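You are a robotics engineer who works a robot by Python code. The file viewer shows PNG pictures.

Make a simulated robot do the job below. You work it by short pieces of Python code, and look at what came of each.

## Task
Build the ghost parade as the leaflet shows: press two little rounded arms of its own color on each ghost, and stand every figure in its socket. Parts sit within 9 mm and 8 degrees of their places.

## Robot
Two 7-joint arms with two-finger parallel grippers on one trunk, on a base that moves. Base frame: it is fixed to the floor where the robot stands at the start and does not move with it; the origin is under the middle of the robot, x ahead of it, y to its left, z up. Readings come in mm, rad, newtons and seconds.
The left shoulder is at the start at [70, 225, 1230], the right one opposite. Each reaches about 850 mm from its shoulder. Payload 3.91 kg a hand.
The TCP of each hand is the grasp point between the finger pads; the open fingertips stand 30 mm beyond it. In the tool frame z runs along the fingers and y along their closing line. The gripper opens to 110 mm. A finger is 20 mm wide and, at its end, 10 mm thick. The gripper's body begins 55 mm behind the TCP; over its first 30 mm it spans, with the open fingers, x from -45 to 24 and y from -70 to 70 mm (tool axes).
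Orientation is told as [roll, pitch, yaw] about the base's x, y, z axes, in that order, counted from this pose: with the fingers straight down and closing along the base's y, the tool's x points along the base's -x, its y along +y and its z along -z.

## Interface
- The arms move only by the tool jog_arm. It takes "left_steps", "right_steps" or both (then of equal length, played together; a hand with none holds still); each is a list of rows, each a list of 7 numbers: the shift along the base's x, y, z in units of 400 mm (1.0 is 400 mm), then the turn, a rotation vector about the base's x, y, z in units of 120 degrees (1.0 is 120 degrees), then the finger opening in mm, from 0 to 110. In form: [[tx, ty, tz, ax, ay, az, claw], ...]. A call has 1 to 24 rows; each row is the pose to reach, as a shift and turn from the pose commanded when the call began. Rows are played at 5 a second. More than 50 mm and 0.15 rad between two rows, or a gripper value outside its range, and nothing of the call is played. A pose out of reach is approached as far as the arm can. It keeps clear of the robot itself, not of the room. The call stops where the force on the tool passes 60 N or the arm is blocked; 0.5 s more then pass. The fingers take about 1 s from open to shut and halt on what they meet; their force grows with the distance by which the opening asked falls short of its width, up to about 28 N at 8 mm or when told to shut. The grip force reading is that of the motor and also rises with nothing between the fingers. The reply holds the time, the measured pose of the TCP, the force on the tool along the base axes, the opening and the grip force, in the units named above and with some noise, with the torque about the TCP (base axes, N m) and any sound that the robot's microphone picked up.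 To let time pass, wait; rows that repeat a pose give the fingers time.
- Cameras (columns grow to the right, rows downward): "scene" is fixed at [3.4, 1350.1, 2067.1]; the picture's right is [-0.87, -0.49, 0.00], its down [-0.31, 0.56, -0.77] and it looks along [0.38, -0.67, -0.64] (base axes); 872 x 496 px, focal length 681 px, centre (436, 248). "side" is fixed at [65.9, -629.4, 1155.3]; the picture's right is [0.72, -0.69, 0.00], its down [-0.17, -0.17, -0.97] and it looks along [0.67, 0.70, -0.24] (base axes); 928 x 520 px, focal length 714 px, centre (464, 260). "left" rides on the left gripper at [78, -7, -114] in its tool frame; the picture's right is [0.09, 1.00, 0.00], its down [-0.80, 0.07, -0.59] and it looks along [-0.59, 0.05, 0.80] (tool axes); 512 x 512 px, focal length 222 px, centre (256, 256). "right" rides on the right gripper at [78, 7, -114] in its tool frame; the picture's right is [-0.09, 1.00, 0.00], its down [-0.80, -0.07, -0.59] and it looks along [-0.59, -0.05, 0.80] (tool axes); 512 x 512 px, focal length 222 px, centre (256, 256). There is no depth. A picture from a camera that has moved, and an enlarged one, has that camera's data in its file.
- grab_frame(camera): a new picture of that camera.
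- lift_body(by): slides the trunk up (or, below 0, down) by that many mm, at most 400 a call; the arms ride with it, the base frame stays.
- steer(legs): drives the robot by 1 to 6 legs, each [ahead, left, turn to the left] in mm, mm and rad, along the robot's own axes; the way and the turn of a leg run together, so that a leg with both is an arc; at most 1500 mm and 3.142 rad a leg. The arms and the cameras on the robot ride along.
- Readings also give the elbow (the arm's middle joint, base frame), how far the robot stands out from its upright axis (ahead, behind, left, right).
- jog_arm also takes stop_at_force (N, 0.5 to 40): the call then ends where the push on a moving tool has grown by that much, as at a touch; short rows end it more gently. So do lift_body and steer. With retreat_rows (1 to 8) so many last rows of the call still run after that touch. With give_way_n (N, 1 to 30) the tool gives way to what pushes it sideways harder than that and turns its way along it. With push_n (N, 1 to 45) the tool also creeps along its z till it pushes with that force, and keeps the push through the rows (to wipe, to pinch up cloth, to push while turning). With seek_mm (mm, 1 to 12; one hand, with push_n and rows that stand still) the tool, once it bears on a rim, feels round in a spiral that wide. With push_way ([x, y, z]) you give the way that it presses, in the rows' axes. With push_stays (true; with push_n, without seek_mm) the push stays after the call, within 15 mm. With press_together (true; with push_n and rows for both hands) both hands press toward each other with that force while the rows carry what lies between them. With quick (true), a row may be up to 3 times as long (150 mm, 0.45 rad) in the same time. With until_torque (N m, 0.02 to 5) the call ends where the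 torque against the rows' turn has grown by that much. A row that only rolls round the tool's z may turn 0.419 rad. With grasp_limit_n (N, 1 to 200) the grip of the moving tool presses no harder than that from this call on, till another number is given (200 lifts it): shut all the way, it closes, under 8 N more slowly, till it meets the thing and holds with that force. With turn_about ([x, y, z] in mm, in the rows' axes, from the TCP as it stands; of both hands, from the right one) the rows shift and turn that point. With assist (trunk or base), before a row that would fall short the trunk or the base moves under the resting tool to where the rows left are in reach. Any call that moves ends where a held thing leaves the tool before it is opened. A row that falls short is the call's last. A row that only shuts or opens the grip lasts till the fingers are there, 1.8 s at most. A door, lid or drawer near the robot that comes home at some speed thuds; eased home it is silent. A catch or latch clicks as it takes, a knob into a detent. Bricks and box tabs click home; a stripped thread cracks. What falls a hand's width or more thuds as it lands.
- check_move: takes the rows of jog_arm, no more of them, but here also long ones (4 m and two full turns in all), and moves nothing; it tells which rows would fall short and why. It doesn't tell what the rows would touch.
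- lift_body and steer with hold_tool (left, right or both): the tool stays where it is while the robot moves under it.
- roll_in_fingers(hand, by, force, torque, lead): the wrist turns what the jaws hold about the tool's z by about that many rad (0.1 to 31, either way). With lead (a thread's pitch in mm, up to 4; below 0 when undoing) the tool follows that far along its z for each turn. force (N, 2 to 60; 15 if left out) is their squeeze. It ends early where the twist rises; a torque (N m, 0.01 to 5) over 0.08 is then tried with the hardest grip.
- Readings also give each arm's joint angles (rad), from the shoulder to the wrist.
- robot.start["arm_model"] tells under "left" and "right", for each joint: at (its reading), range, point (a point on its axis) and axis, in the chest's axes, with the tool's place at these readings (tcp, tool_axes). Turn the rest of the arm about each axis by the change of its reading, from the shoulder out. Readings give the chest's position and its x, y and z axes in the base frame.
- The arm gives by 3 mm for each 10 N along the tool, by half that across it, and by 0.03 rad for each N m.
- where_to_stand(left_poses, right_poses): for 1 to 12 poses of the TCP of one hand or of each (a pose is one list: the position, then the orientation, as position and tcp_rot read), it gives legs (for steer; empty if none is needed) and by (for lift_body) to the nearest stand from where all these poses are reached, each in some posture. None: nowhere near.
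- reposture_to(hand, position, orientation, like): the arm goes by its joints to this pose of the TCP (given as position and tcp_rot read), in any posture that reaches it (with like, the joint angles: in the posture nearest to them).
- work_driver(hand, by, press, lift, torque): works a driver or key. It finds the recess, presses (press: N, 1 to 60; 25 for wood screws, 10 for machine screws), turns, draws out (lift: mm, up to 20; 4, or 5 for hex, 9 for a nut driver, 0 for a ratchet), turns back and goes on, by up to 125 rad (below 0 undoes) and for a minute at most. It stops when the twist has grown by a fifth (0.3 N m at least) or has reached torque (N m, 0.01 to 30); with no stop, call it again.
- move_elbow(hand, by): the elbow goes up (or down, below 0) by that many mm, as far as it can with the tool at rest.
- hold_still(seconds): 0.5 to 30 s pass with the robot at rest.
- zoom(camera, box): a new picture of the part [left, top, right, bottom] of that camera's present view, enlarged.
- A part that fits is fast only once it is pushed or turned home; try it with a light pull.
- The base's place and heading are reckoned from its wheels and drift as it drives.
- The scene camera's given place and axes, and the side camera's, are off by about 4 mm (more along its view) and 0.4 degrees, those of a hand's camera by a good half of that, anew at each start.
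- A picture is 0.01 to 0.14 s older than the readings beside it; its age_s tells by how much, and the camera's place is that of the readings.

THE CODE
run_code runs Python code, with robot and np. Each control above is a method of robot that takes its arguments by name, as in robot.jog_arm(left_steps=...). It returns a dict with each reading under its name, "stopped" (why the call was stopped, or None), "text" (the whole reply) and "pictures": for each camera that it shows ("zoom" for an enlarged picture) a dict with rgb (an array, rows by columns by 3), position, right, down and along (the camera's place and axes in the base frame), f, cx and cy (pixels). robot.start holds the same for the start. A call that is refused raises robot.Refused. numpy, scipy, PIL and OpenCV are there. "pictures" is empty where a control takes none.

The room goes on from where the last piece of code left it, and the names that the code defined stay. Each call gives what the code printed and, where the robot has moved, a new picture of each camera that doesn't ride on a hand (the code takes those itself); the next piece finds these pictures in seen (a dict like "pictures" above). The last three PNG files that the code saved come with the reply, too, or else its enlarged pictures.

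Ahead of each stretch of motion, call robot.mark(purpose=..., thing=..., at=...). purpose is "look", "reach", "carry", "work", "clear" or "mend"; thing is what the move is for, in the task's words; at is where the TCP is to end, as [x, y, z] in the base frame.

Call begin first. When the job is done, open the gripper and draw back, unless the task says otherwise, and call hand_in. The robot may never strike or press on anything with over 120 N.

Request:
begin()

```text
The code runs in /workdir/runs/start0.
clock: 0.0
left_position: [507.5, 290.7, 1114.3]
left_tcp_rot: [0.0, 0.003, -0.001]
left_contact_force: [0.1, -0.8, 0.1]
left_moment: [-0.03, 0.0, 0.0]
left_opening: 110.1
left_grip_force: 0.1
left_joint angles: [2.367, 0.752, -2.25, 1.627, -1.463, 0.541, 2.279]
left_elbow: [241.5, 422.7, 1386.0]
right_position: [461.6, -142.9, 1094.1]
right_tcp_rot: [-0.002, 0.001, 0.0]
right_contact_force: [0.1, 0.9, -0.3]
right_moment: [-0.02, 0.01, 0.02]
right_opening: 110.2
right_grip_force: 0.1
right_joint angles: [2.178, 0.604, -1.915, 1.834, -1.463, 0.476, 2.742]
right_elbow: [284.4, -379.5, 1374.1]
trunk travel left (down, up): [-725.0, 215.0]
robot x, y, heading: [-4.5, 0.6, 0.002]
stands out: [559.0, 265.0, 500.0, 451.0]
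chest position: [4.8, -0.0, 1229.3]
chest axes: [[1.0, 0.0, -0.0042], [0.0, 1.0, -0.0005], [0.0042, 0.0005, 1.0]]
at 0 s; pictures: scene, side
```

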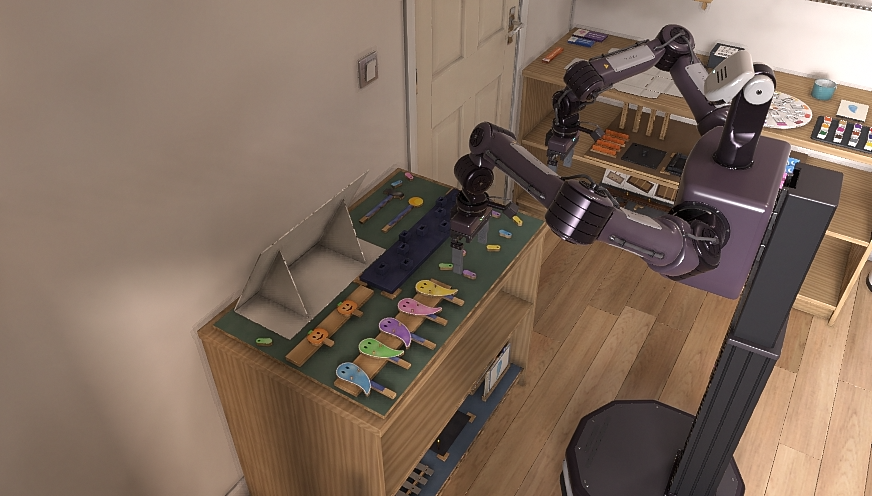

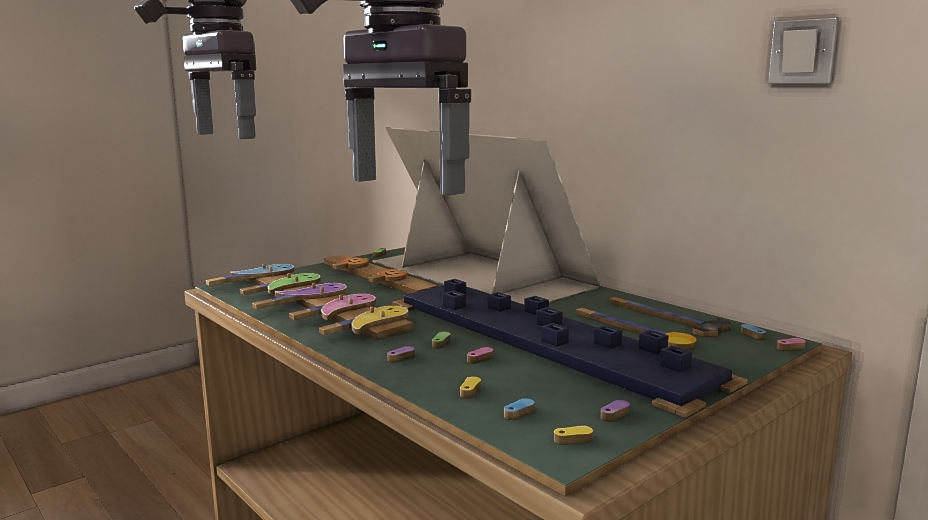

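```python
from PIL import Image
import json
def save(p, name, scale=1):
    im=Image.fromarray(np.asarray(p['rgb']).astype(np.uint8))
    if scale!=1: im=im.resize((int(im.width*scale),int(im.height*scale)),Image.LANCZOS)
    im.save(name)
print(robot.start.keys())
print(robot.start['arm_model'])
L=robot.grab_frame(camera='left'); R=robot.grab_frame(camera='right')
print(L.keys(), L['pictures'].keys())
for k,v in L['pictures']['left'].items():
    if k!='rgb': print(k,v)
for k,v in R['pictures']['right'].items():
    if k!='rgb': print(k,v)
save(L['pictures']['left'],'L0.png',2); save(R['pictures']['right'],'R0.png',2)
z=robot.zoom(camera='scene',box=[190,150,560,430])
save(z['pictures']['zoom'],'z0.png')
for k,v in z['pictures']['zoom'].items():
    if k!='rgb': print(k,v)
print(z['pictures']['zoom']['rgb'].shape)
```

```text
dict_keys(['stopped', 'text', 'clock', 'left_position', 'left_tcp_rot', 'left_contact_force', 'left_moment', 'left_opening', 'left_grip_force', 'left_joint angles', 'left_elbow', 'right_position', 'right_tcp_rot', 'right_contact_force', 'right_moment', 'right_opening', 'right_grip_force', 'right_joint angles', 'right_elbow', 'trunk travel left (down, up)', 'robot x, y, heading', 'stands out', 'chest position', 'chest axes', 'pictures', 'arm_model'])
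{'left': {'at': [2.36597, 0.75294, -2.25025, 1.62734, -1.46346, 0.54105, 2.27992], 'range': [[-1.15192, 2.96706], [-0.40143, 2.56563], [-2.56563, 2.56563], [0.03491, 2.51327], [-1.46608, 1.46608], [-2.00713, 2.00713], [-3.00197, 3.00197]], 'point': [[64.8, 154.4, 0.6], [64.8, 224.4, 0.6], [110.6, 285.9, 47.7], [233.8, 418.0, 156.5], [470.4, 258.5, 142.3], [496.0, 287.9, 78.2], [496.4, 287.9, 23.2]], 'axis': [[0.0, -1.0, -0.0005], [-0.7169, -0.0004, 0.6972], [-0.5087, -0.6835, -0.5235], [0.2582, 0.4589, -0.8501], [-0.5543, -0.6503, -0.5195], [-0.759, 0.651, -0.0051], [-0.0073, -0.0006, 1.0]], 'slides': [False, False, False, False, False, False, False], 'tcp': [497.4, 288.0, -111.8], 'tool_axes': [[-1.0, -0.0002, -0.0073], [-0.0002, 1.0, 0.0006], [0.0073, 0.0006, -1.0]]}, 'right': {'at': [2.17817, 0.60371, -1.91532, 1.83521, -1.46171, 0.4763, 2.74209], 'range': [[-1.15192, 2.96706], [-0.40143, 2.56563], [-2.56563, 2.56563], [0.03491, 2.51327], [-1.46608, 1.46608], [-2.00713, 2.00713], [-3.00197, 3.00197]], 'point': [[64.8, -155.6, 0.4], [64.8, -225.6, 0.4], [125.5, -276.8, 42.9], [279.6, -380.5, 142.7], [419.4, -132.0, 125.2], [451.6, -145.4, 58.7], [451.9, -145.4, 3.8]], 'axis': [[0.0, -1.0, -0.0005], [0.5741, 0.0004, -0.8188], [0.6741, -0.5679, 0.4724], [-0.3834, 0.2776, 0.8809], [0.8156, -0.3457, 0.4639], [0.389, 0.9212, 0.0025], [0.0067, -0.0001, -1.0]], 'slides': [False, False, False, False, False, False, False], 'tcp': [452.8, -145.4, -131.2], 'tool_axes': [[-1.0, 0.0001, -0.0067], [0.0001, 1.0, -0.0001], [0.0067, -0.0001, -1.0]]}}
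dict_keys(['stopped', 'text', 'taken', 'pictures']) dict_keys(['left'])
position [ 429.   281.9 1227.1]
right [-8.98e-02  9.96e-01 -5.00e-04]
down [0.8004 0.0724 0.5951]
along [ 0.5927  0.0531 -0.8037]
f 221.8
cx 256.0
cy 256.0
age_s 0.037
position [ 384.2 -136.3 1208.2]
right [ 0.088   0.9961 -0.0026]
down [ 0.8023 -0.0694  0.593 ]
along [ 0.5905 -0.0543 -0.8052]
f 221.8
cx 256.0
cy 256.0
age_s 0.053
position [   3.4 1350.1 2067.1]
right [-0.8725 -0.4886  0.    ]
down [-0.3113  0.556  -0.7707]
along [ 0.3765 -0.6724 -0.6373]
f 1207.0
cx 544.1
cy 173.6
age_s 0.096
(496, 872, 3)
at 0 s; pictures: L0.png, R0.png, z0.png
```

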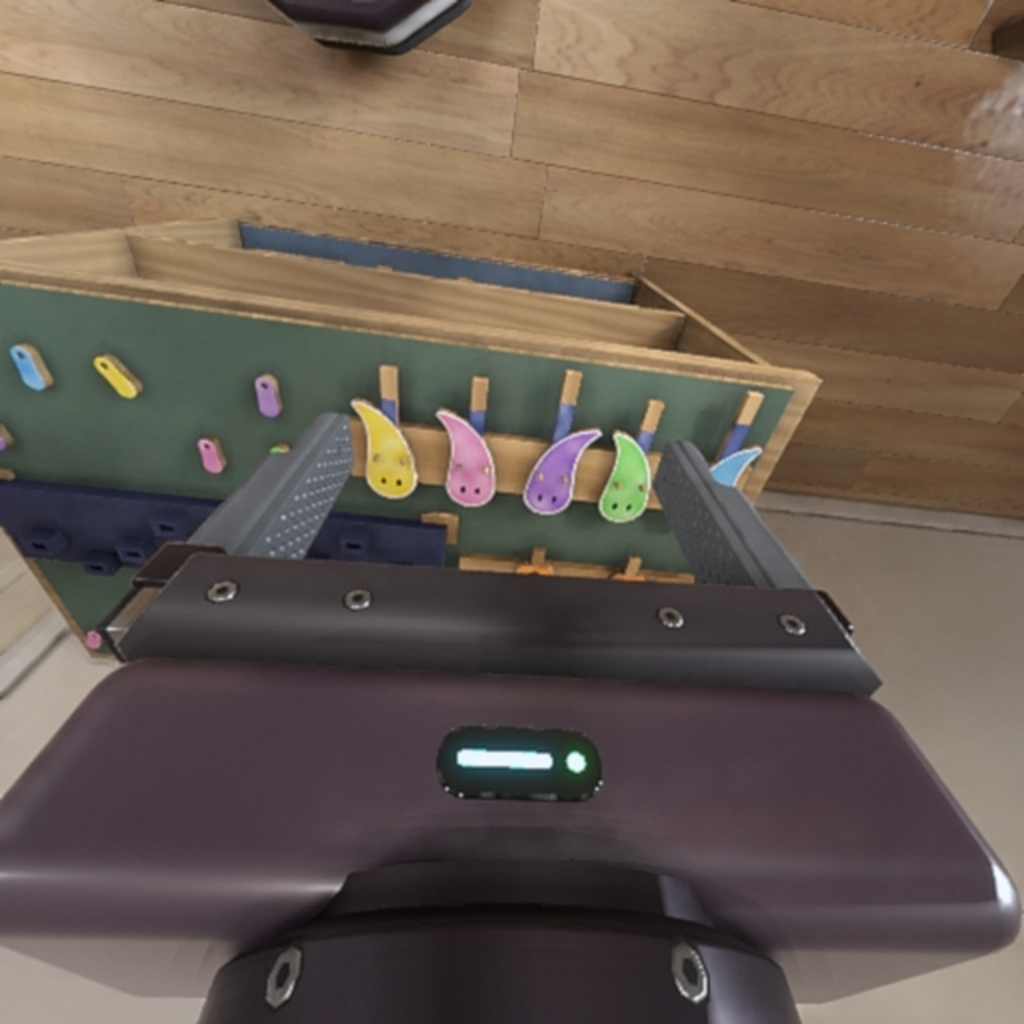

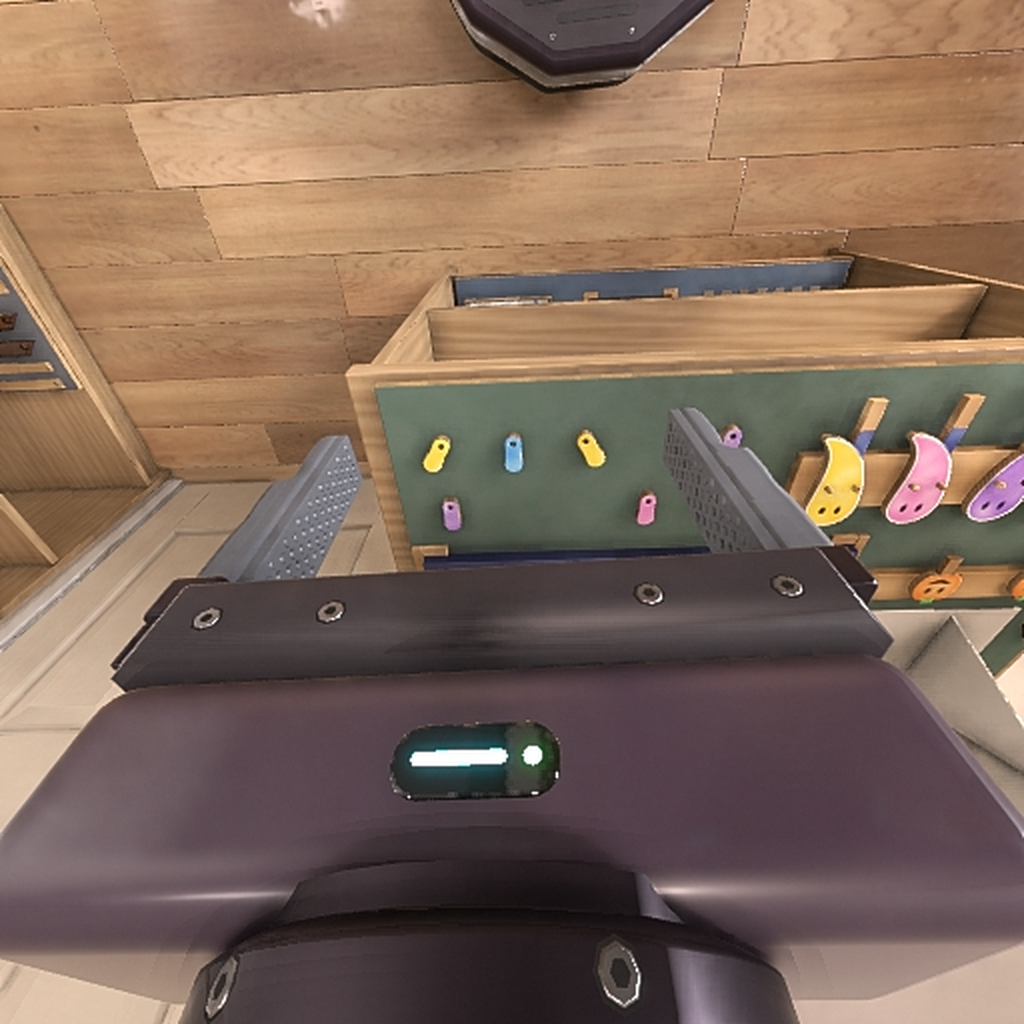

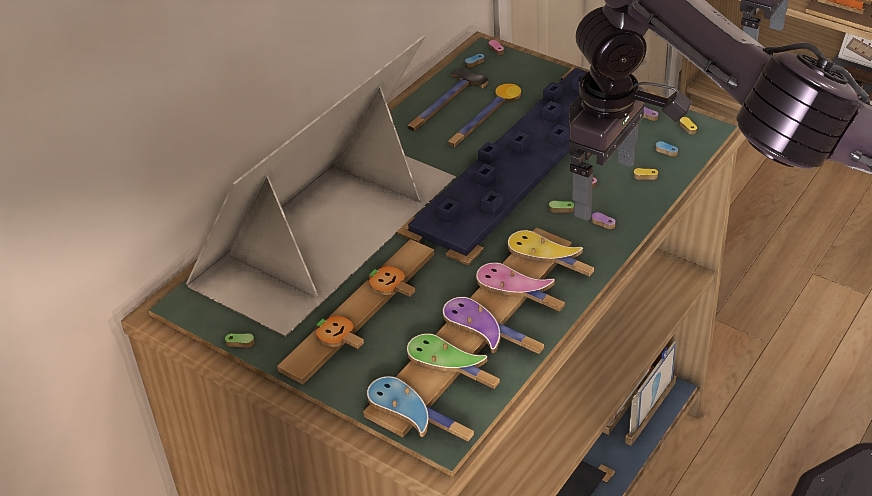

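```python
def zm(cam,box,name):
    z=robot.zoom(camera=cam,box=box)['pictures']['zoom']; save(z,name); return z
z1=zm('scene',[220,160,400,350],'z1.png')
z2=zm('scene',[390,320,550,496],'z2.png')
z3=zm('side',[350,100,640,320],'z3.png')
```

```text
at 0 s; pictures: z1.png, z2.png, z3.png
```

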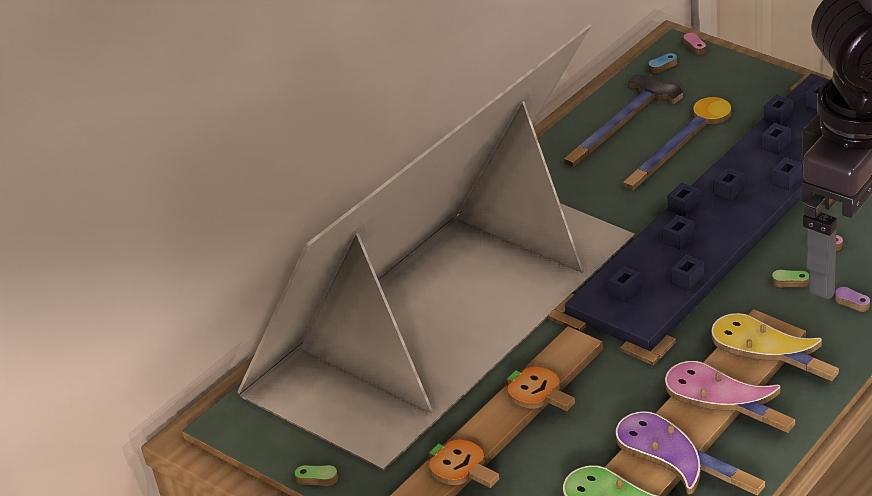

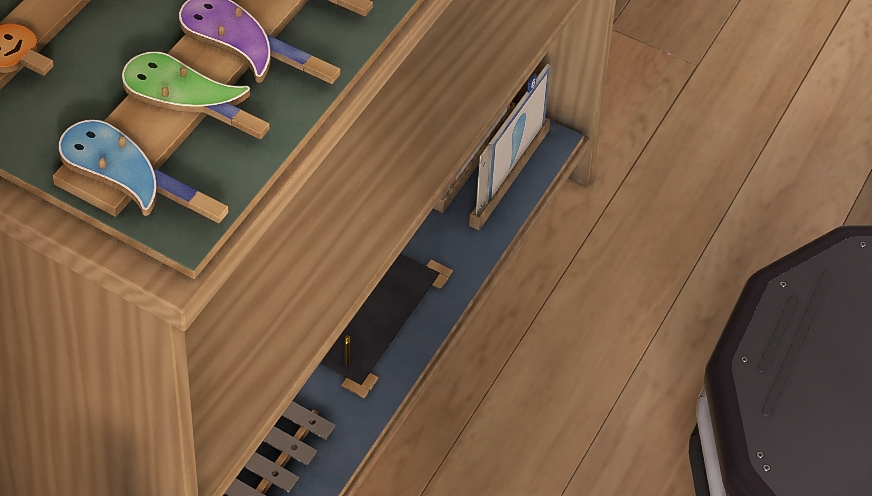

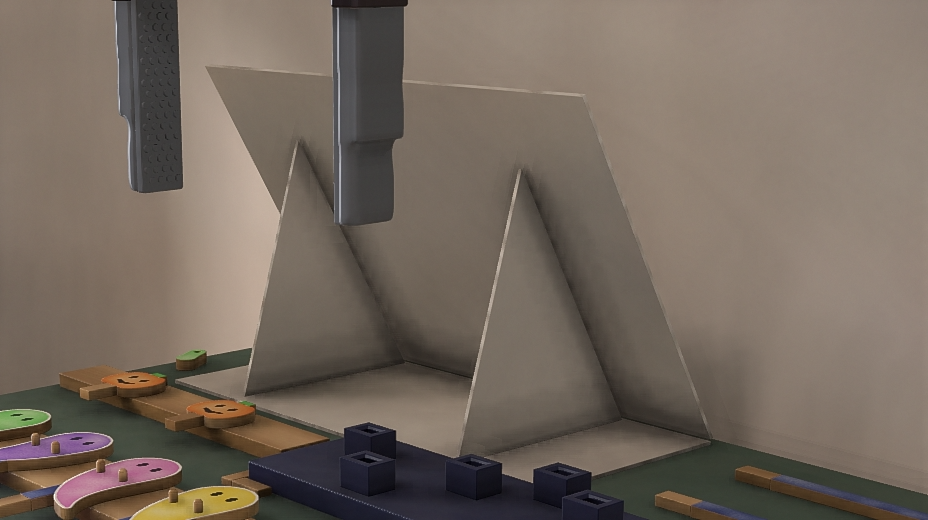

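```python
def ray(p,u,v):
    d=np.array(p['along'],float)+np.array(p['right'],float)*(u-p['cx'])/p['f']+np.array(p['down'],float)*(v-p['cy'])/p['f']
    return np.array(p['position'],float), d/np.linalg.norm(d)
def onz(p,u,v,z):
    o,d=ray(p,u,v); return o+d*(z-o[2])/d[2]
def tri(obs):
    A=np.zeros((3,3)); b=np.zeros(3); rs=[]
    for p,u,v in obs:
        o,d=ray(p,u,v); M=np.eye(3)-np.outer(d,d); A+=M; b+=M@o; rs.append((o,M))
    X=np.linalg.solve(A,b)
    return X,[round(float(np.linalg.norm(M@(X-o))),1) for o,M in rs]
def proj(p,X):
    d=np.asarray(X,float)-np.array(p['position'],float)
    z=d@np.array(p['along'])
    return np.stack([p['cx']+p['f']*(d@np.array(p['right']))/z, p['cy']+p['f']*(d@np.array(p['down']))/z],-1)
np.set_printoptions(precision=1,suppress=True,linewidth=160)
print('top right(-y)',tri([(z1,589,26),(z3,584,95)]))
print('top left(+y)',tri([(z1,309,244),(z3,206,67)]))
print('brace R top',tri([(z1,523,102),(z3,520,169)]))
print('brace L top',tri([(z1,358,234),(z3,300,139)]))
print('brace L foot',tri([(z1,431,410),(z3,246,394)]))
print('brace R back',tri([(z1,458,215),(z3,621,418)]))
print('brace L back',tri([(z1,303,343),(z3,404,361)]))
print('base corner',tri([(z1,385,468),(z3,175,382)]))
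print('bottom R',onz(z3,711,440,880))
s1=zm('side',[190,240,430,350],'s1.png')
s2=zm('side',[390,260,760,420],'s2.png')
s3=zm('side',[590,280,830,380],'s3.png')
```

```text
top right(-y) (array([ 923. ,   82.2, 1062.1]), [6.3, 6.3])
top left(+y) (array([ 940.7,  499.5, 1062.7]), [3.6, 3.6])
brace R top (array([ 954.6,  164.1, 1004.8]), [5.6, 5.6])
brace L top (array([ 966.7,  414.7, 1005.6]), [6.4, 6.4])
brace L foot (array([908.7, 419. , 802.4]), [5.2, 5.2])
brace R back (array([1070.4,  157.3,  802.9]), [4.9, 4.9])
brace L back (array([1081.2,  408.2,  804.3]), [3.9, 3.9])
base corner (array([900. , 502.5, 799.8]), [4.1, 4.1])
bottom R [860.9 -76.4 880. ]
at 0 s; pictures: s1.png, s2.png, s3.png
```

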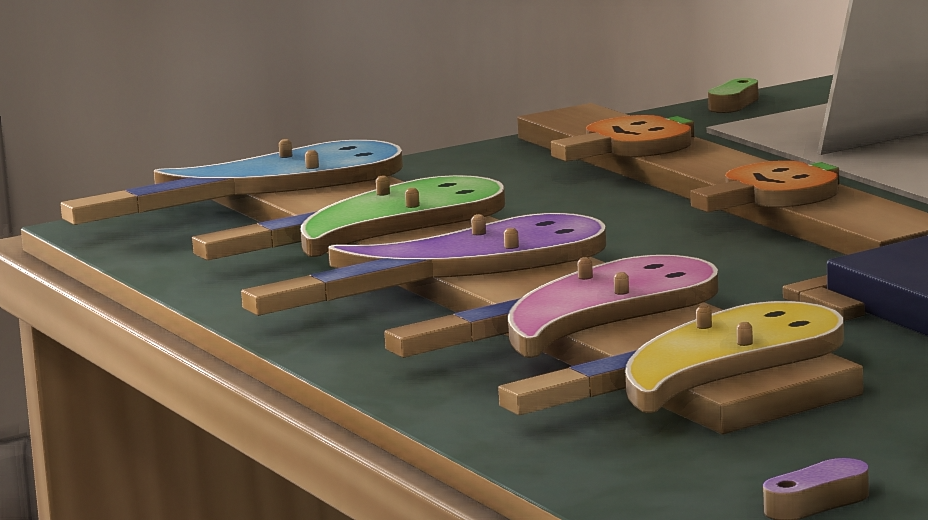

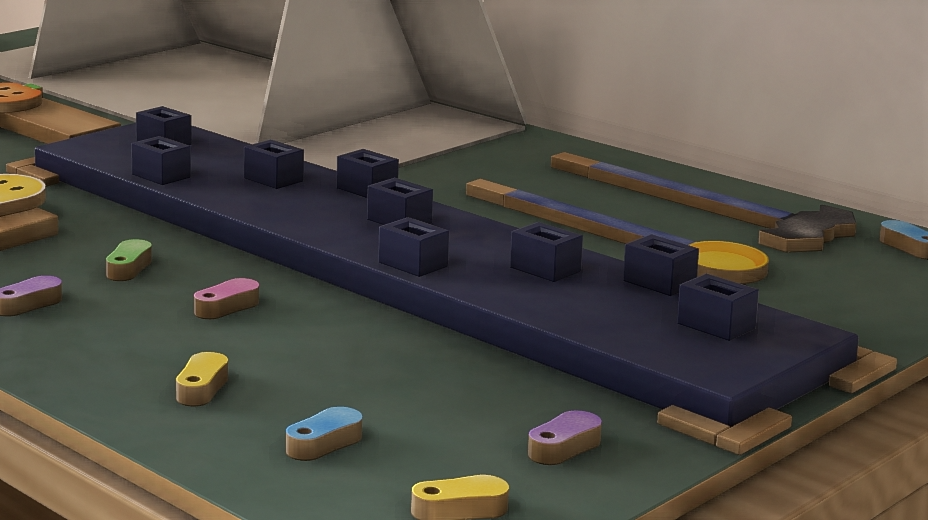

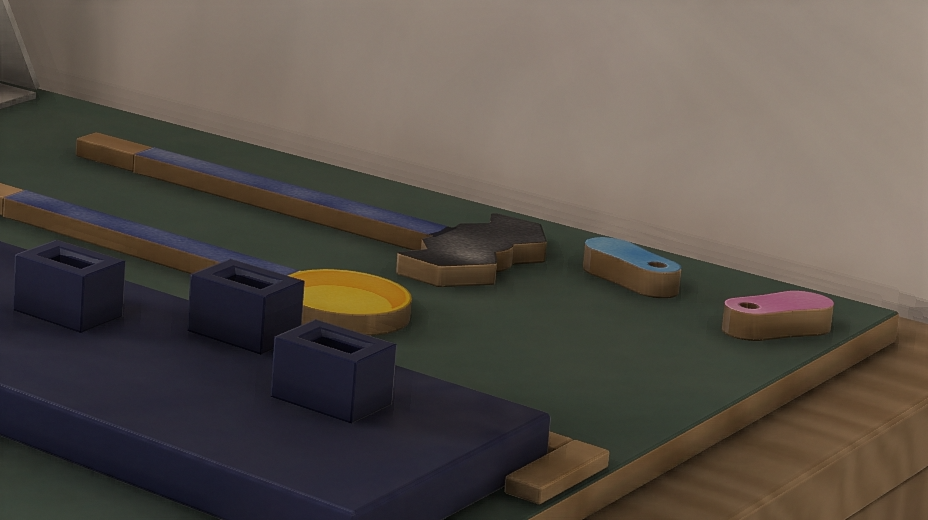

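```python
import cv2
def ortho(p,z,x0,x1,y0,y1,res=1.0,grid=50):
    # picture up = +x, picture left = +y
    xs=np.arange(x1,x0,-res); ys=np.arange(y1,y0,-res)
    X,Y=np.meshgrid(xs,ys,indexing='ij')
    P=np.stack([X,Y,np.full_like(X,z)],-1)
    uv=proj(p,P).astype(np.float32)
    im=cv2.remap(np.asarray(p['rgb']).astype(np.uint8),uv[...,0]-0.5,uv[...,1]-0.5,cv2.INTER_CUBIC)
    im=np.ascontiguousarray(im)
    if grid:
        for x in np.arange(np.ceil(x0/grid)*grid,x1,grid):
            r=int(round((x1-x)/res)); cv2.line(im,(0,r),(12,r),(255,255,0),1); cv2.putText(im,str(int(x)),(14,r+4),0,0.4,(255,255,0),1)
            for y in np.arange(np.ceil(y0/grid)*grid,y1,grid):
                c=int(round((y1-y)/res)); cv2.drawMarker(im,(c,r),(255,255,0),cv2.MARKER_CROSS,5,1)
        for y in np.arange(np.ceil(y0/grid)*grid,y1,grid):
            c=int(round((y1-y)/res)); cv2.putText(im,str(int(y)),(c-12,12),0,0.4,(255,255,0),1)
    return im
zs=zm('scene',[190,150,560,430],'t.png')
zd=zm('side',[170,200,870,520],'t.png')
Image.fromarray(ortho(zs,800,560,1180,-350,700,0.9)).save('o1.png')
Image.fromarray(ortho(zd,800,560,1180,-350,700,0.9)).save('o2.png')
Image.fromarray(ortho(L['pictures']['left'],800,560,1180,-350,700,0.9)).save('o3.png')
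```

```text
at 0 s; pictures: o1.png, o2.png, o3.png
```

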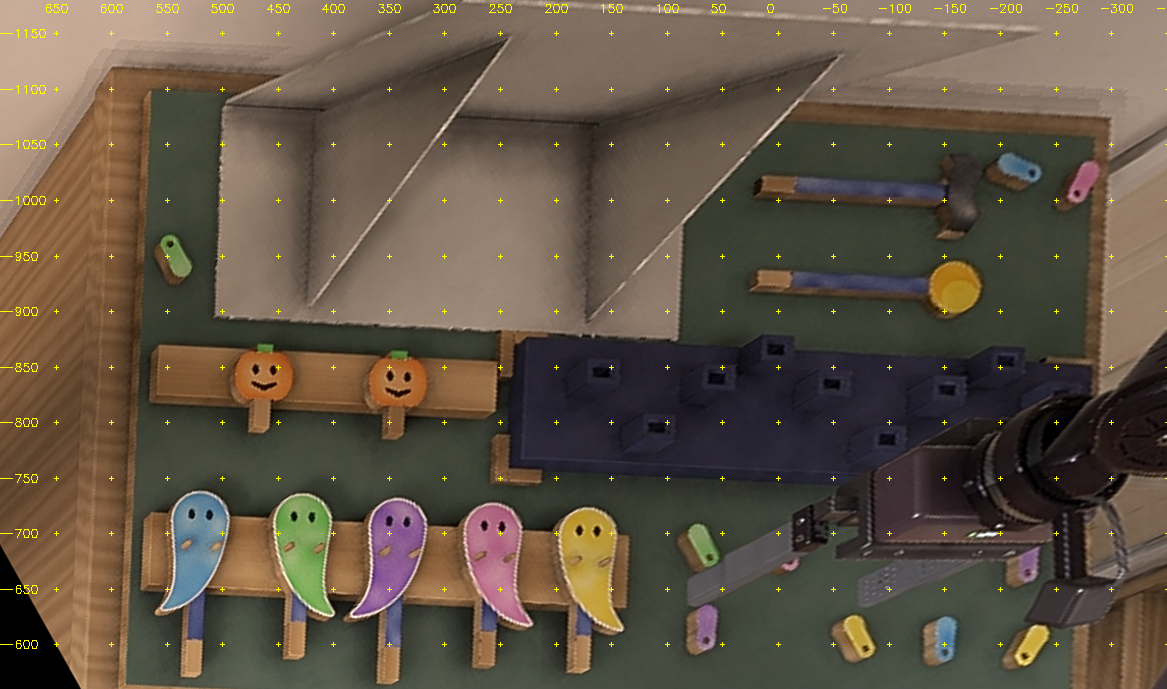

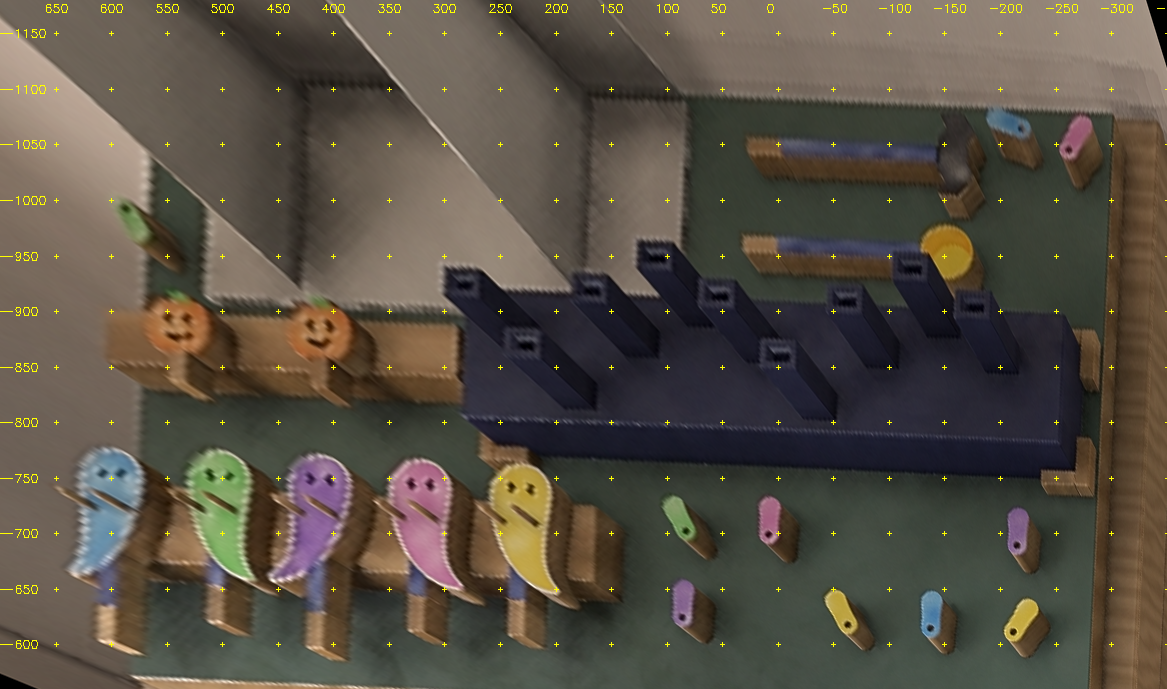

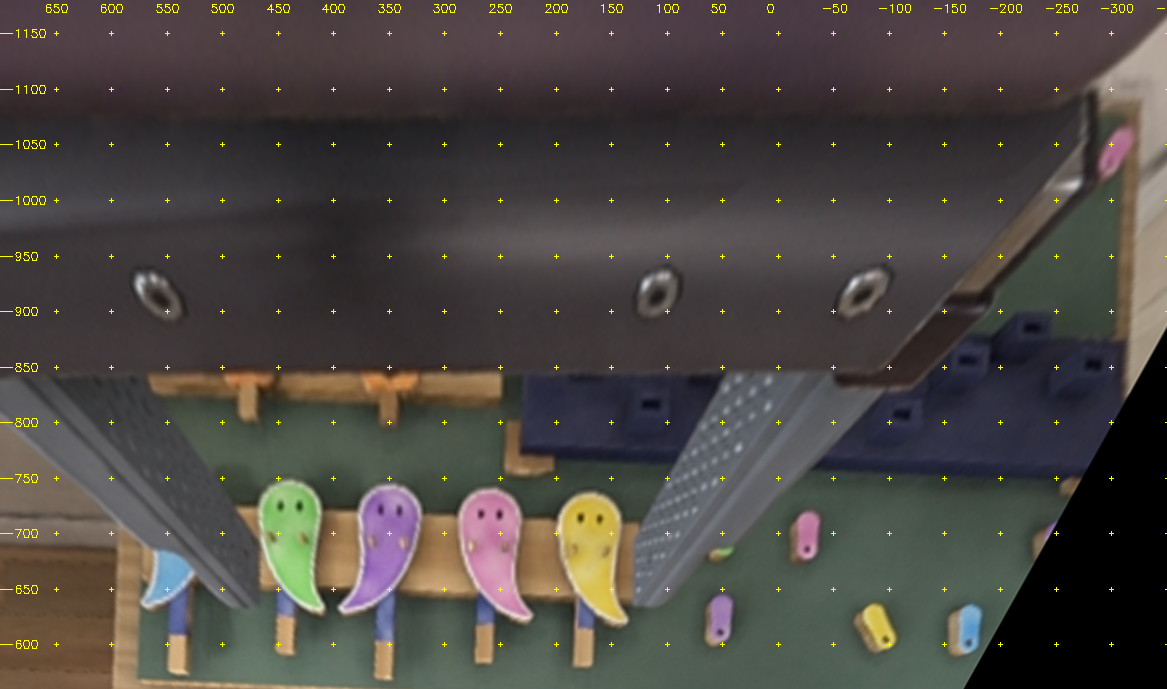

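```python
from scipy.spatial.transform import Rotation as Rot
from scipy.optimize import least_squares
AM=robot.start['arm_model']
R0=np.diag([-1.,1,-1])
def rpy2R(r): return Rot.from_euler('xyz',r).as_matrix()@R0
def R2rpy(Rm): return Rot.from_matrix(Rm@R0.T).as_euler('xyz')
def rod(a,t):
    K=np.array([[0,-a[2],a[1]],[a[2],0,-a[0]],[-a[1],a[0],0]]); return np.eye(3)+np.sin(t)*K+(1-np.cos(t))*K@K
MD={}
for h in AM:
    m=AM[h]; ax=np.array(m['axis']); ax/=np.linalg.norm(ax,axis=1)[:,None]
    MD[h]=dict(at=np.array(m['at']),pt=np.array(m['point']),ax=ax,tcp=np.array(m['tcp']),R=np.array(m['tool_axes']).T,rg=np.array(m['range']))
def fk(h,q,full=False):
    m=MD[h]; Rm=np.eye(3); t=np.zeros(3); pts=[]; axs=[]
    for i in range(7):
        pts.append(Rm@m['pt'][i]+t); axs.append(Rm@m['ax'][i])
        Ri=rod(m['ax'][i],q[i]-m['at'][i]); t=t+Rm@(m['pt'][i]-Ri@m['pt'][i]); Rm=Rm@Ri
    p=Rm@m['tcp']+t; Rt=Rm@m['R']
    return (p,Rt,np.array(pts),np.array(axs)) if full else (p,Rt)
def ik(h,p,Rt,q0,it=80,mg=0.03):
    m=MD[h]; q=np.array(q0,float); lo=m['rg'][:,0]+mg; hi=m['rg'][:,1]-mg
    q=np.clip(q,lo,hi)
    for k in range(it):
        pp,RR,pts,axs=fk(h,q,True)
        e=np.r_[(p-pp)/300,Rot.from_matrix(Rt@RR.T).as_rotvec()]
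        if np.linalg.norm(e)<1e-3: break
        J=np.vstack([np.cross(axs,pp-pts).T/300,axs.T])
        free=np.ones(7,bool)
        for _ in range(3):
            Jf=J*free; dq=Jf.T@np.linalg.solve(Jf@Jf.T+0.003*np.eye(6),e)
            bad=((q<=lo+1e-9)&(dq<0))|((q>=hi-1e-9)&(dq>0))
            if not bad.any(): break
            free&=~bad
        n=np.abs(dq).max()
        if n>0.3: dq*=0.3/n
        q=np.clip(q+dq,lo,hi)
    return q,np.linalg.norm(e)
print(fk('left',MD['left']['at']))
Lp=L['pictures']['left']; Rp=R['pictures']['right']; sc=robot.start['pictures']['scene']; sd=robot.start['pictures']['side']
print('cab front right corner',tri([(Rp,348/2,366/2),(sd,590,510)]), onz(Rp,348/2,366/2,792))
print('cab front left corner',tri([(Lp,821/2,378/2),(sc,381,433),(sd,184,291)]))
print('cab back left',onz(sc,197,331,792),'back right',onz(sd,851,351,792))
for z in (100,150,200,250): print(z,onz(Rp,550/2,88/2,z),onz(Lp,400/2,52/2,z))
print('wall foot',onz(sc,245,478,0),onz(Rp,180/2,480/2,0),onz(Lp,1000/2,515/2,0),onz(Rp,290/2,482/2,0))
print('other shelf',onz(sc,838,325,0),onz(Rp,140/2,490/2,0))
# reach map fingers down, left arm
for dz in (-400,-300,-200,-100):
    print('tcp z rel shoulder',dz)
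    for y in (-300,-150,0,150,225,375,525,675):
        row=''
        q=MD['left']['at']
        for x in range(300,760,25):
            q1,e=ik('left',np.array([x,y,dz]),R0,q)
            row+='#' if e<2e-3 else '.'
            if e<2e-3:q=q1
        print('  y',y,row)
```

```text
(array([ 497.4,  288. , -111.8]), array([[-1., -0.,  0.],
       [-0.,  1.,  0.],
       [-0.,  0., -1.]]))
cab front right corner (array([ 514.1, -308.9,  793.8]), [9.6, 9.6]) [ 506.6 -302.8  792. ]
cab front left corner (array([559.3, 613.9, 781.9]), [3.2, 6.0, 6.2])
cab back left [1127.5  594.5  792. ] back right [1098.7 -333.2  792. ]
100 [247.9 -57.7 100. ] [258.7  65.  100. ]
150 [254.  -61.2 150. ] [266.3  74.6 150. ]
200 [260.2 -64.8 200. ] [273.8  84.2 200. ]
250 [266.3 -68.3 250. ] [281.4  93.8 250. ]
wall foot [1191.9  549.1    0. ] [ 1050.8 -1271.3     0. ] [1194.7 2044.3    0. ] [1088.8 -920.9    0. ]
other shelf [ -491.5 -1211.9     0. ] [ 1076.4 -1422.5     0. ]
tcp z rel shoulder -400
  y -300 ...................
  y -150 ...####............
  y 0 ...##########......
  y 150 ###############....
  y 225 ###############....
  y 375 ##############.....
  y 525 ############.......
  y 675 #######............
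tcp z rel shoulder -300
  y -300 ...................
  y -150 .....###...........
  y 0 ......########.....
  y 150 ..#############....
  y 225 ###############....
  y 375 #.#############....
  y 525 ############.......
  y 675 #.#####............
tcp z rel shoulder -200
  y -300 ...................
  y -150 ......##...........
  y 0 ......########.....
  y 150 ...############....
  y 225 .##############....
  y 375 .....#########.....
  y 525 .......#####.......
  y 675 ...................
tcp z rel shoulder -100
  y -300 ...................
  y -150 ......#............
  y 0 ......#######......
  y 150 ...###########.....
  y 225 ##############.....
  y 375 ........####.......
  y 525 ...................
  y 675 ...................
at 0 s; pictures: none, as the robot has not moved
```

```python
ST=dict(robot.start)
def rowsto(h,poses,claws,st=None,cmd=None):
    p0,Rc=cmd
    out=[]
    for (p,Rm),c in zip(poses,claws):
        out.append([*((np.array(p)-p0)/400),*(Rot.from_matrix(Rm@Rc.T).as_rotvec()/np.radians(120)),float(c)])
    return [[float(x) for x in r] for r in out]
cmdL=(np.array(ST['left_position']),rpy2R(ST['left_tcp_rot']))
for z in (1030,930,830):
    poses=[([x,225,z],R0) for x in range(600,760,20)]
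    r=robot.check_move(left_steps=rowsto('left',poses,[110]*len(poses),cmd=cmdL))
    print(z,r['text'])
print(r.keys())
print(robot.where_to_stand(left_poses=[[1020,-210,835,0,0,0]])['text'])
print(robot.where_to_stand(right_poses=[[1020,-210,835,0,0,0]])['text'])
rng=np.random.default_rng(0)
def ikall(h,p,Rt,n=20):
    m=MD[h]; out=[]
    for i in range(n):
        q,e=ik(h,np.array(p,float),Rt,rng.uniform(m['rg'][:,0],m['rg'][:,1]),it=60)
        if e<2e-3: out.append(q)
    return out
for dz in (-400,-300,-200):
    for x in (640,660,680,700,720):
        s=ikall('left',[x,225,dz],R0,12)
        print(dz,x,len(s),np.round(s[0],2) if s else '')
```

```text
1030 left hand would fall short: row 5, 6, 7, 8 (row 5: joint 3 at its end (1 is at the shoulder); short by 5.0 mm and 0.0 rad; no clear posture reaches the last pose from here; it does with the base 100.0 mm ahead and 0.0 to the left; it does with the tool turned by [0.367, -0.367, 0.0] rad about the base axes; with assist the robot looks for a place from which the rows are in reach)
930 left hand would fall short: row 6, 7, 8 (row 6: joint 3 at its end (1 is at the shoulder); short by 19.0 mm and 0.0 rad; no clear posture reaches the last pose from here; it does with the base 100.0 mm ahead and 0.0 to the left; it does with the tool turned by [0.0, -0.524, 0.0] rad about the base axes; with assist the robot looks for a place from which the rows are in reach)
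830 left hand would fall short: row 5, 6, 7, 8 (row 5: joint 3 at its end (1 is at the shoulder); short by 12.0 mm and 0.0 rad; no clear posture reaches the last pose from here; it does with the base 100.0 mm ahead and 0.0 to the left; with assist the robot looks for a place from which the rows are in reach)
dict_keys(['stopped', 'text', 'left hand would fall short', 'pictures'])
legs: [[525.0, -600.0, 0.0]]
by: 0.0
legs: [[225.0, -150.0, 0.0], [0.0, 0.0, 1.047]]
by: -200.0
-400 640 3 [ 1.3 -0.  -2.1  0.1 -1.3  0.5  1.8]
-400 660 3 [ 1.2 -0.1  0.4  0.1  1.  -1.1 -0.9]
-400 680 2 [ 1.2  0.1 -0.2  0.1 -0.6 -1.2  0.6]
-400 700 0 
-400 720 0 
-300 640 8 [ 0.8  0.  -0.   1.1  0.1 -1.9 -0.1]
-300 660 6 [ 1.6  0.  -2.2  0.3 -1.4  0.6  1.9]
-300 680 2 [ 1.  -0.  -0.1  0.7  0.4 -1.7 -0.3]
-300 700 2 [ 1.2  0.1  0.   0.3 -0.6 -1.6  0.6]
-300 720 0 
-200 640 5 [ 1.9  0.2 -2.2  0.7 -1.4  0.6  2. ]
-200 660 1 [ 1.8 -0.1  2.4  0.4  1.4  0.8 -1.9]
-200 680 1 [ 1.1  0.  -0.1  0.9  0.3 -1.9 -0.2]
-200 700 0 
-200 720 6 [ 1.4 -0.  -0.   0.3  0.2 -1.7 -0.2]
at 0 s; pictures: scene, side
```

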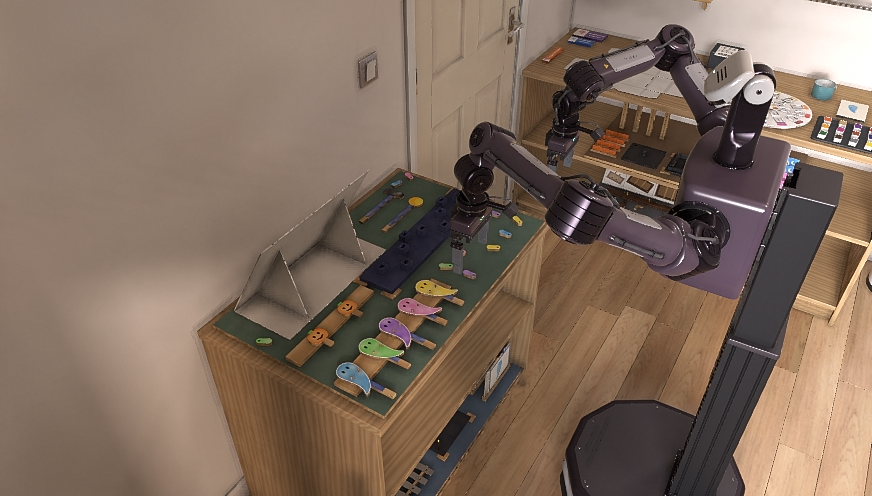

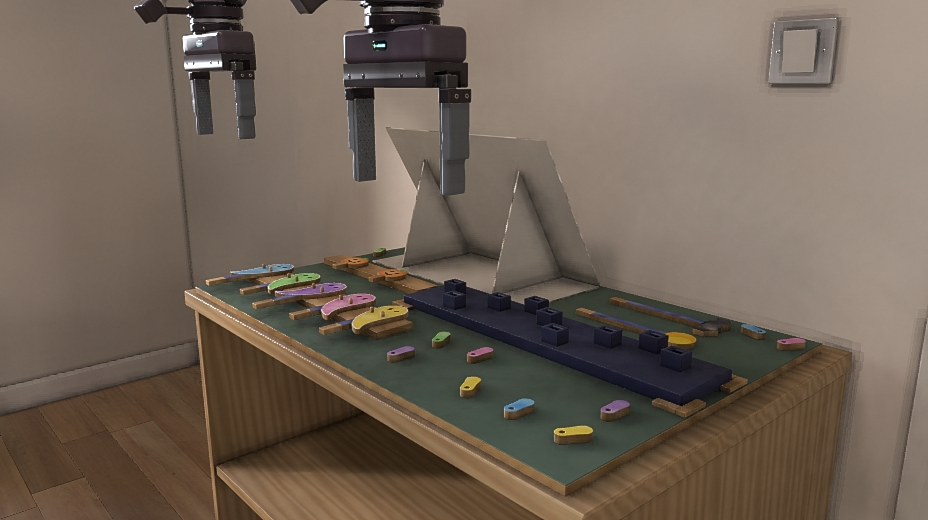

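```python
np.set_printoptions(precision=2,suppress=True,linewidth=160)
def upd(r):
    for k,v in r.items():
        if k not in('pictures','text','stopped'): ST[k]=v
    return r
def pose(h): return np.array(ST[h+'_position'],float), rpy2R(ST[h+'_tcp_rot'])
CMD={h:pose(h) for h in('left','right')}
def show(r,h=None):
    s=f"t={ST['clock']} stopped={r.get('stopped')}"
    for hh in ([h] if h else ['left','right']):
        s+=f"\n {hh}: p={ST[hh+'_position']} rot={ST[hh+'_tcp_rot']} F={ST[hh+'_contact_force']} M={ST[hh+'_moment']} open={ST[hh+'_opening']} grip={ST[hh+'_grip_force']}\n   q={ST[hh+'_joint angles']} elbow={ST[hh+'_elbow']}"
    known=('clock','left_','right_','trunk travel','robot x','stands out','chest ')
    ex=[l for l in r['text'].split('\n') if not l.startswith(known)]
    print(s); 
    if ex: print('  EXTRA:',ex)
def legto(x,y,th):
    x0,y0,t0=ST['robot x, y, heading']; w=th-t0
    d=np.array([[np.cos(t0),np.sin(t0)],[-np.sin(t0),np.cos(t0)]])@np.array([x-x0,y-y0])
    if abs(w)>1e-3:
        V=np.array([[np.sin(w)/w,-(1-np.cos(w))/w],[(1-np.cos(w))/w,np.sin(w)/w]]); d=np.linalg.solve(V,d)
    return [float(d[0]),float(d[1]),float(w)]
def drive(x,y,th):
    r=upd(robot.steer(legs=[legto(x,y,th)]))
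    for h in CMD: CMD[h]=pose(h)
    show(r); print(ST['robot x, y, heading'],ST['chest position'],ST['stands out']); return r
def Rz(a): return Rot.from_euler('z',a).as_matrix()
def Ry(a): return Rot.from_euler('y',a).as_matrix()
def Rx(a): return Rot.from_euler('x',a).as_matrix()
def tochest(p,Rm,base=None,zc=None):
    if base is None:
        C=np.array(ST['chest axes']).T; c=np.array(ST['chest position'])
    else:
        C=Rz(base[2]); c=np.array([base[0],base[1],zc or ST['chest position'][2]])+C@np.array([9,0,0])
    return C.T@(np.array(p)-c), C.T@Rm
Rlook=Ry(np.radians(8))@Rz(np.pi)@R0
camoff={'left':np.array([78,-7,-114.]),'right':np.array([78,7,-114.])}
plook=np.array([1050,340,1310])-Rlook@camoff['left']
print(plook,Rlook[:,2])
for b in ([225,320,-0.7],[230,300,-0.7],[230,250,-0.8]):
    for zc in (1229,1330):
        q,e=ik('left',*tochest(plook,Rlook,b,zc),np.r_[MD['left']['at'][:6],0])
        q2,e2=ik('left',*tochest([945,550,830],Rz(np.radians(-152))@R0,b,zc),q)
        print(b,zc,q,round(e,3),q2,round(e2,3))
```

```text
[ 956.89  333.   1207.96] [-0.14  0.   -0.99]
[225, 320, -0.7] 1229 [ 2.41  0.76 -2.54  1.08 -1.44  0.71 -0.73] 0.297 [ 1.79  1.23 -2.54  1.05 -0.92  0.42 -0.46] 0.001
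[225, 320, -0.7] 1330 [ 2.23  0.75 -2.54  1.01 -1.44  0.72 -0.8 ] 0.126 [ 1.34  1.04 -2.5   0.81 -0.54  0.57 -0.22] 0.0
[230, 300, -0.7] 1229 [ 2.37  0.74 -2.54  1.01 -1.44  0.74 -0.78] 0.324 [ 1.8   1.27 -2.54  1.04 -0.93  0.41 -0.51] 0.0
[230, 300, -0.7] 1330 [ 2.26  0.81 -2.54  1.06 -1.44  0.68 -0.81] 0.138 [ 1.34  1.08 -2.51  0.82 -0.52  0.57 -0.25] 0.0
[230, 250, -0.8] 1229 [ 2.57  1.08 -2.54  1.22 -1.44  0.44 -0.79] 0.496 [ 1.85  1.49 -2.54  0.94 -1.    0.4  -0.72] 0.0
[230, 250, -0.8] 1330 [ 2.23  0.96 -2.54  0.94 -1.44  0.62 -0.94] 0.298 [ 1.22  1.24 -2.51  0.77 -0.37  0.65 -0.24] 0.0
at 0 s; pictures: none, as the robot has not moved
```

```python
for b in ([230,320,-0.6],[230,330,-0.7]):
  for zc in (1229,1300):
    for tilt in (8,0,-8):
      for cx,cz in ((1050,1270),(1040,1240),(1020,1260),(1050,1230)):
        Rl=Ry(np.radians(tilt))@Rz(np.pi)@R0
        pl=np.array([cx,360,cz])-Rl@camoff['left']
        q,e=ik('left',*tochest(pl,Rl,b,zc),np.r_[MD['left']['at'][:6],0])
        if e<0.003: print(b,zc,tilt,cx,cz,pl,q)
```

```text
[230, 320, -0.6] 1229 -8 1050 1270 [ 988.62  353.   1146.25] [ 2.22  0.57 -2.54  0.84 -1.42  0.68 -0.87]
[230, 320, -0.6] 1229 -8 1040 1240 [ 978.62  353.   1116.25] [ 2.24  0.65 -2.51  1.01 -1.34  0.6  -0.75]
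[230, 320, -0.6] 1229 -8 1020 1260 [ 958.62  353.   1136.25] [ 2.34  0.67 -2.52  1.12 -1.38  0.58 -0.72]
[230, 320, -0.6] 1229 -8 1050 1230 [ 988.62  353.   1106.25] [ 2.2   0.63 -2.52  0.95 -1.32  0.62 -0.77]
[230, 320, -0.6] 1300 0 1050 1270 [ 972.  353. 1156.] [ 2.1   0.57 -2.54  0.83 -1.41  0.76 -0.87]
[230, 320, -0.6] 1300 0 1040 1240 [ 962.  353. 1126.] [ 2.12  0.64 -2.53  0.99 -1.31  0.69 -0.75]
[230, 320, -0.6] 1300 0 1020 1260 [ 942.  353. 1146.] [ 2.21  0.69 -2.5   1.11 -1.36  0.64 -0.72]
[230, 320, -0.6] 1300 0 1050 1230 [ 972.  353. 1116.] [ 2.07  0.61 -2.54  0.91 -1.3   0.71 -0.77]
[230, 320, -0.6] 1300 -8 1050 1270 [ 988.62  353.   1146.25] [ 2.16  0.66 -2.51  1.01 -1.26  0.57 -0.71]
[230, 320, -0.6] 1300 -8 1040 1240 [ 978.62  353.   1116.25] [ 2.15  0.72 -2.49  1.11 -1.2   0.5  -0.65]
[230, 320, -0.6] 1300 -8 1020 1260 [ 958.62  353.   1136.25] [ 2.23  0.76 -2.48  1.22 -1.26  0.46 -0.62]
[230, 320, -0.6] 1300 -8 1050 1230 [ 988.62  353.   1106.25] [ 2.1   0.7  -2.5   1.05 -1.18  0.52 -0.66]
[230, 330, -0.7] 1229 -8 1040 1240 [ 978.62  353.   1116.25] [ 2.34  0.8  -2.53  1.1  -1.39  0.51 -0.75]
[230, 330, -0.7] 1229 -8 1050 1230 [ 988.62  353.   1106.25] [ 2.29  0.79 -2.53  1.05 -1.37  0.52 -0.76]
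[230, 330, -0.7] 1300 0 1040 1240 [ 962.  353. 1126.] [ 2.21  0.81 -2.54  1.08 -1.36  0.59 -0.74]
[230, 330, -0.7] 1300 0 1020 1260 [ 942.  353. 1146.] [ 2.3   0.84 -2.54  1.19 -1.41  0.56 -0.71]
[230, 330, -0.7] 1300 0 1050 1230 [ 972.  353. 1116.] [ 2.15  0.78 -2.54  1.02 -1.34  0.61 -0.77]
[230, 330, -0.7] 1300 -8 1050 1270 [ 988.62  353.   1146.25] [ 2.25  0.82 -2.54  1.1  -1.3   0.48 -0.71]
[230, 330, -0.7] 1300 -8 1040 1240 [ 978.62  353.   1116.25] [ 2.24  0.87 -2.53  1.19 -1.25  0.42 -0.65]
[230, 330, -0.7] 1300 -8 1020 1260 [ 958.62  353.   1136.25] [ 2.33  0.91 -2.52  1.29 -1.31  0.39 -0.62]
[230, 330, -0.7] 1300 -8 1050 1230 [ 988.62  353.   1106.25] [ 2.19  0.85 -2.53  1.14 -1.22  0.44 -0.66]
at 0 s; pictures: none, as the robot has not moved
```

```python
REF={}
for nm,cam,box in [('sc_gh','scene',[320,270,480,410]),('sc_st','scene',[350,170,540,300]),('sc_l','scene',[200,280,380,380]),
                   ('sd_a','side',[370,310,660,460]),('sd_gh','side',[190,240,430,350]),('sd_so','side',[390,260,760,420]),('sd_far','side',[570,280,830,380])]:
    REF[nm]=robot.zoom(camera=cam,box=box)['pictures']['zoom']
robot.mark(purpose='look',thing='leaflet',at=[962,353,1156])
r=upd(robot.lift_body(by=80))
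r=drive(230,320,-0.6)
```

```text
t=4.3 stopped=None
 left: p=[813.0, 268.2, 1194.2] rot=[0.002, 0.001, -0.603] F=[0.0, -0.9, -0.7] M=[0.03, 0.01, 0.0] open=110.1 grip=0.0
   q=[2.367, 0.754, -2.25, 1.63, -1.464, 0.543, 2.281] elbow=[672.3, 529.5, 1464.8]
 right: p=[530.8, -62.9, 1174.8] rot=[0.0, 0.001, -0.603] F=[0.3, -0.1, -0.3] M=[0.02, 0.03, -0.01] open=110.2 grip=0.1
   q=[2.18, 0.604, -1.915, 1.836, -1.464, 0.478, 2.742] elbow=[254.9, -153.9, 1452.0]
[234.6, 318.7, -0.603] [235.2, 315.4, 1309.5] [558.0, 265.0, 498.0, 454.0]
at 4 s; pictures: scene, side, 023_zoom.png, 024_zoom.png, 025_zoom.png
```

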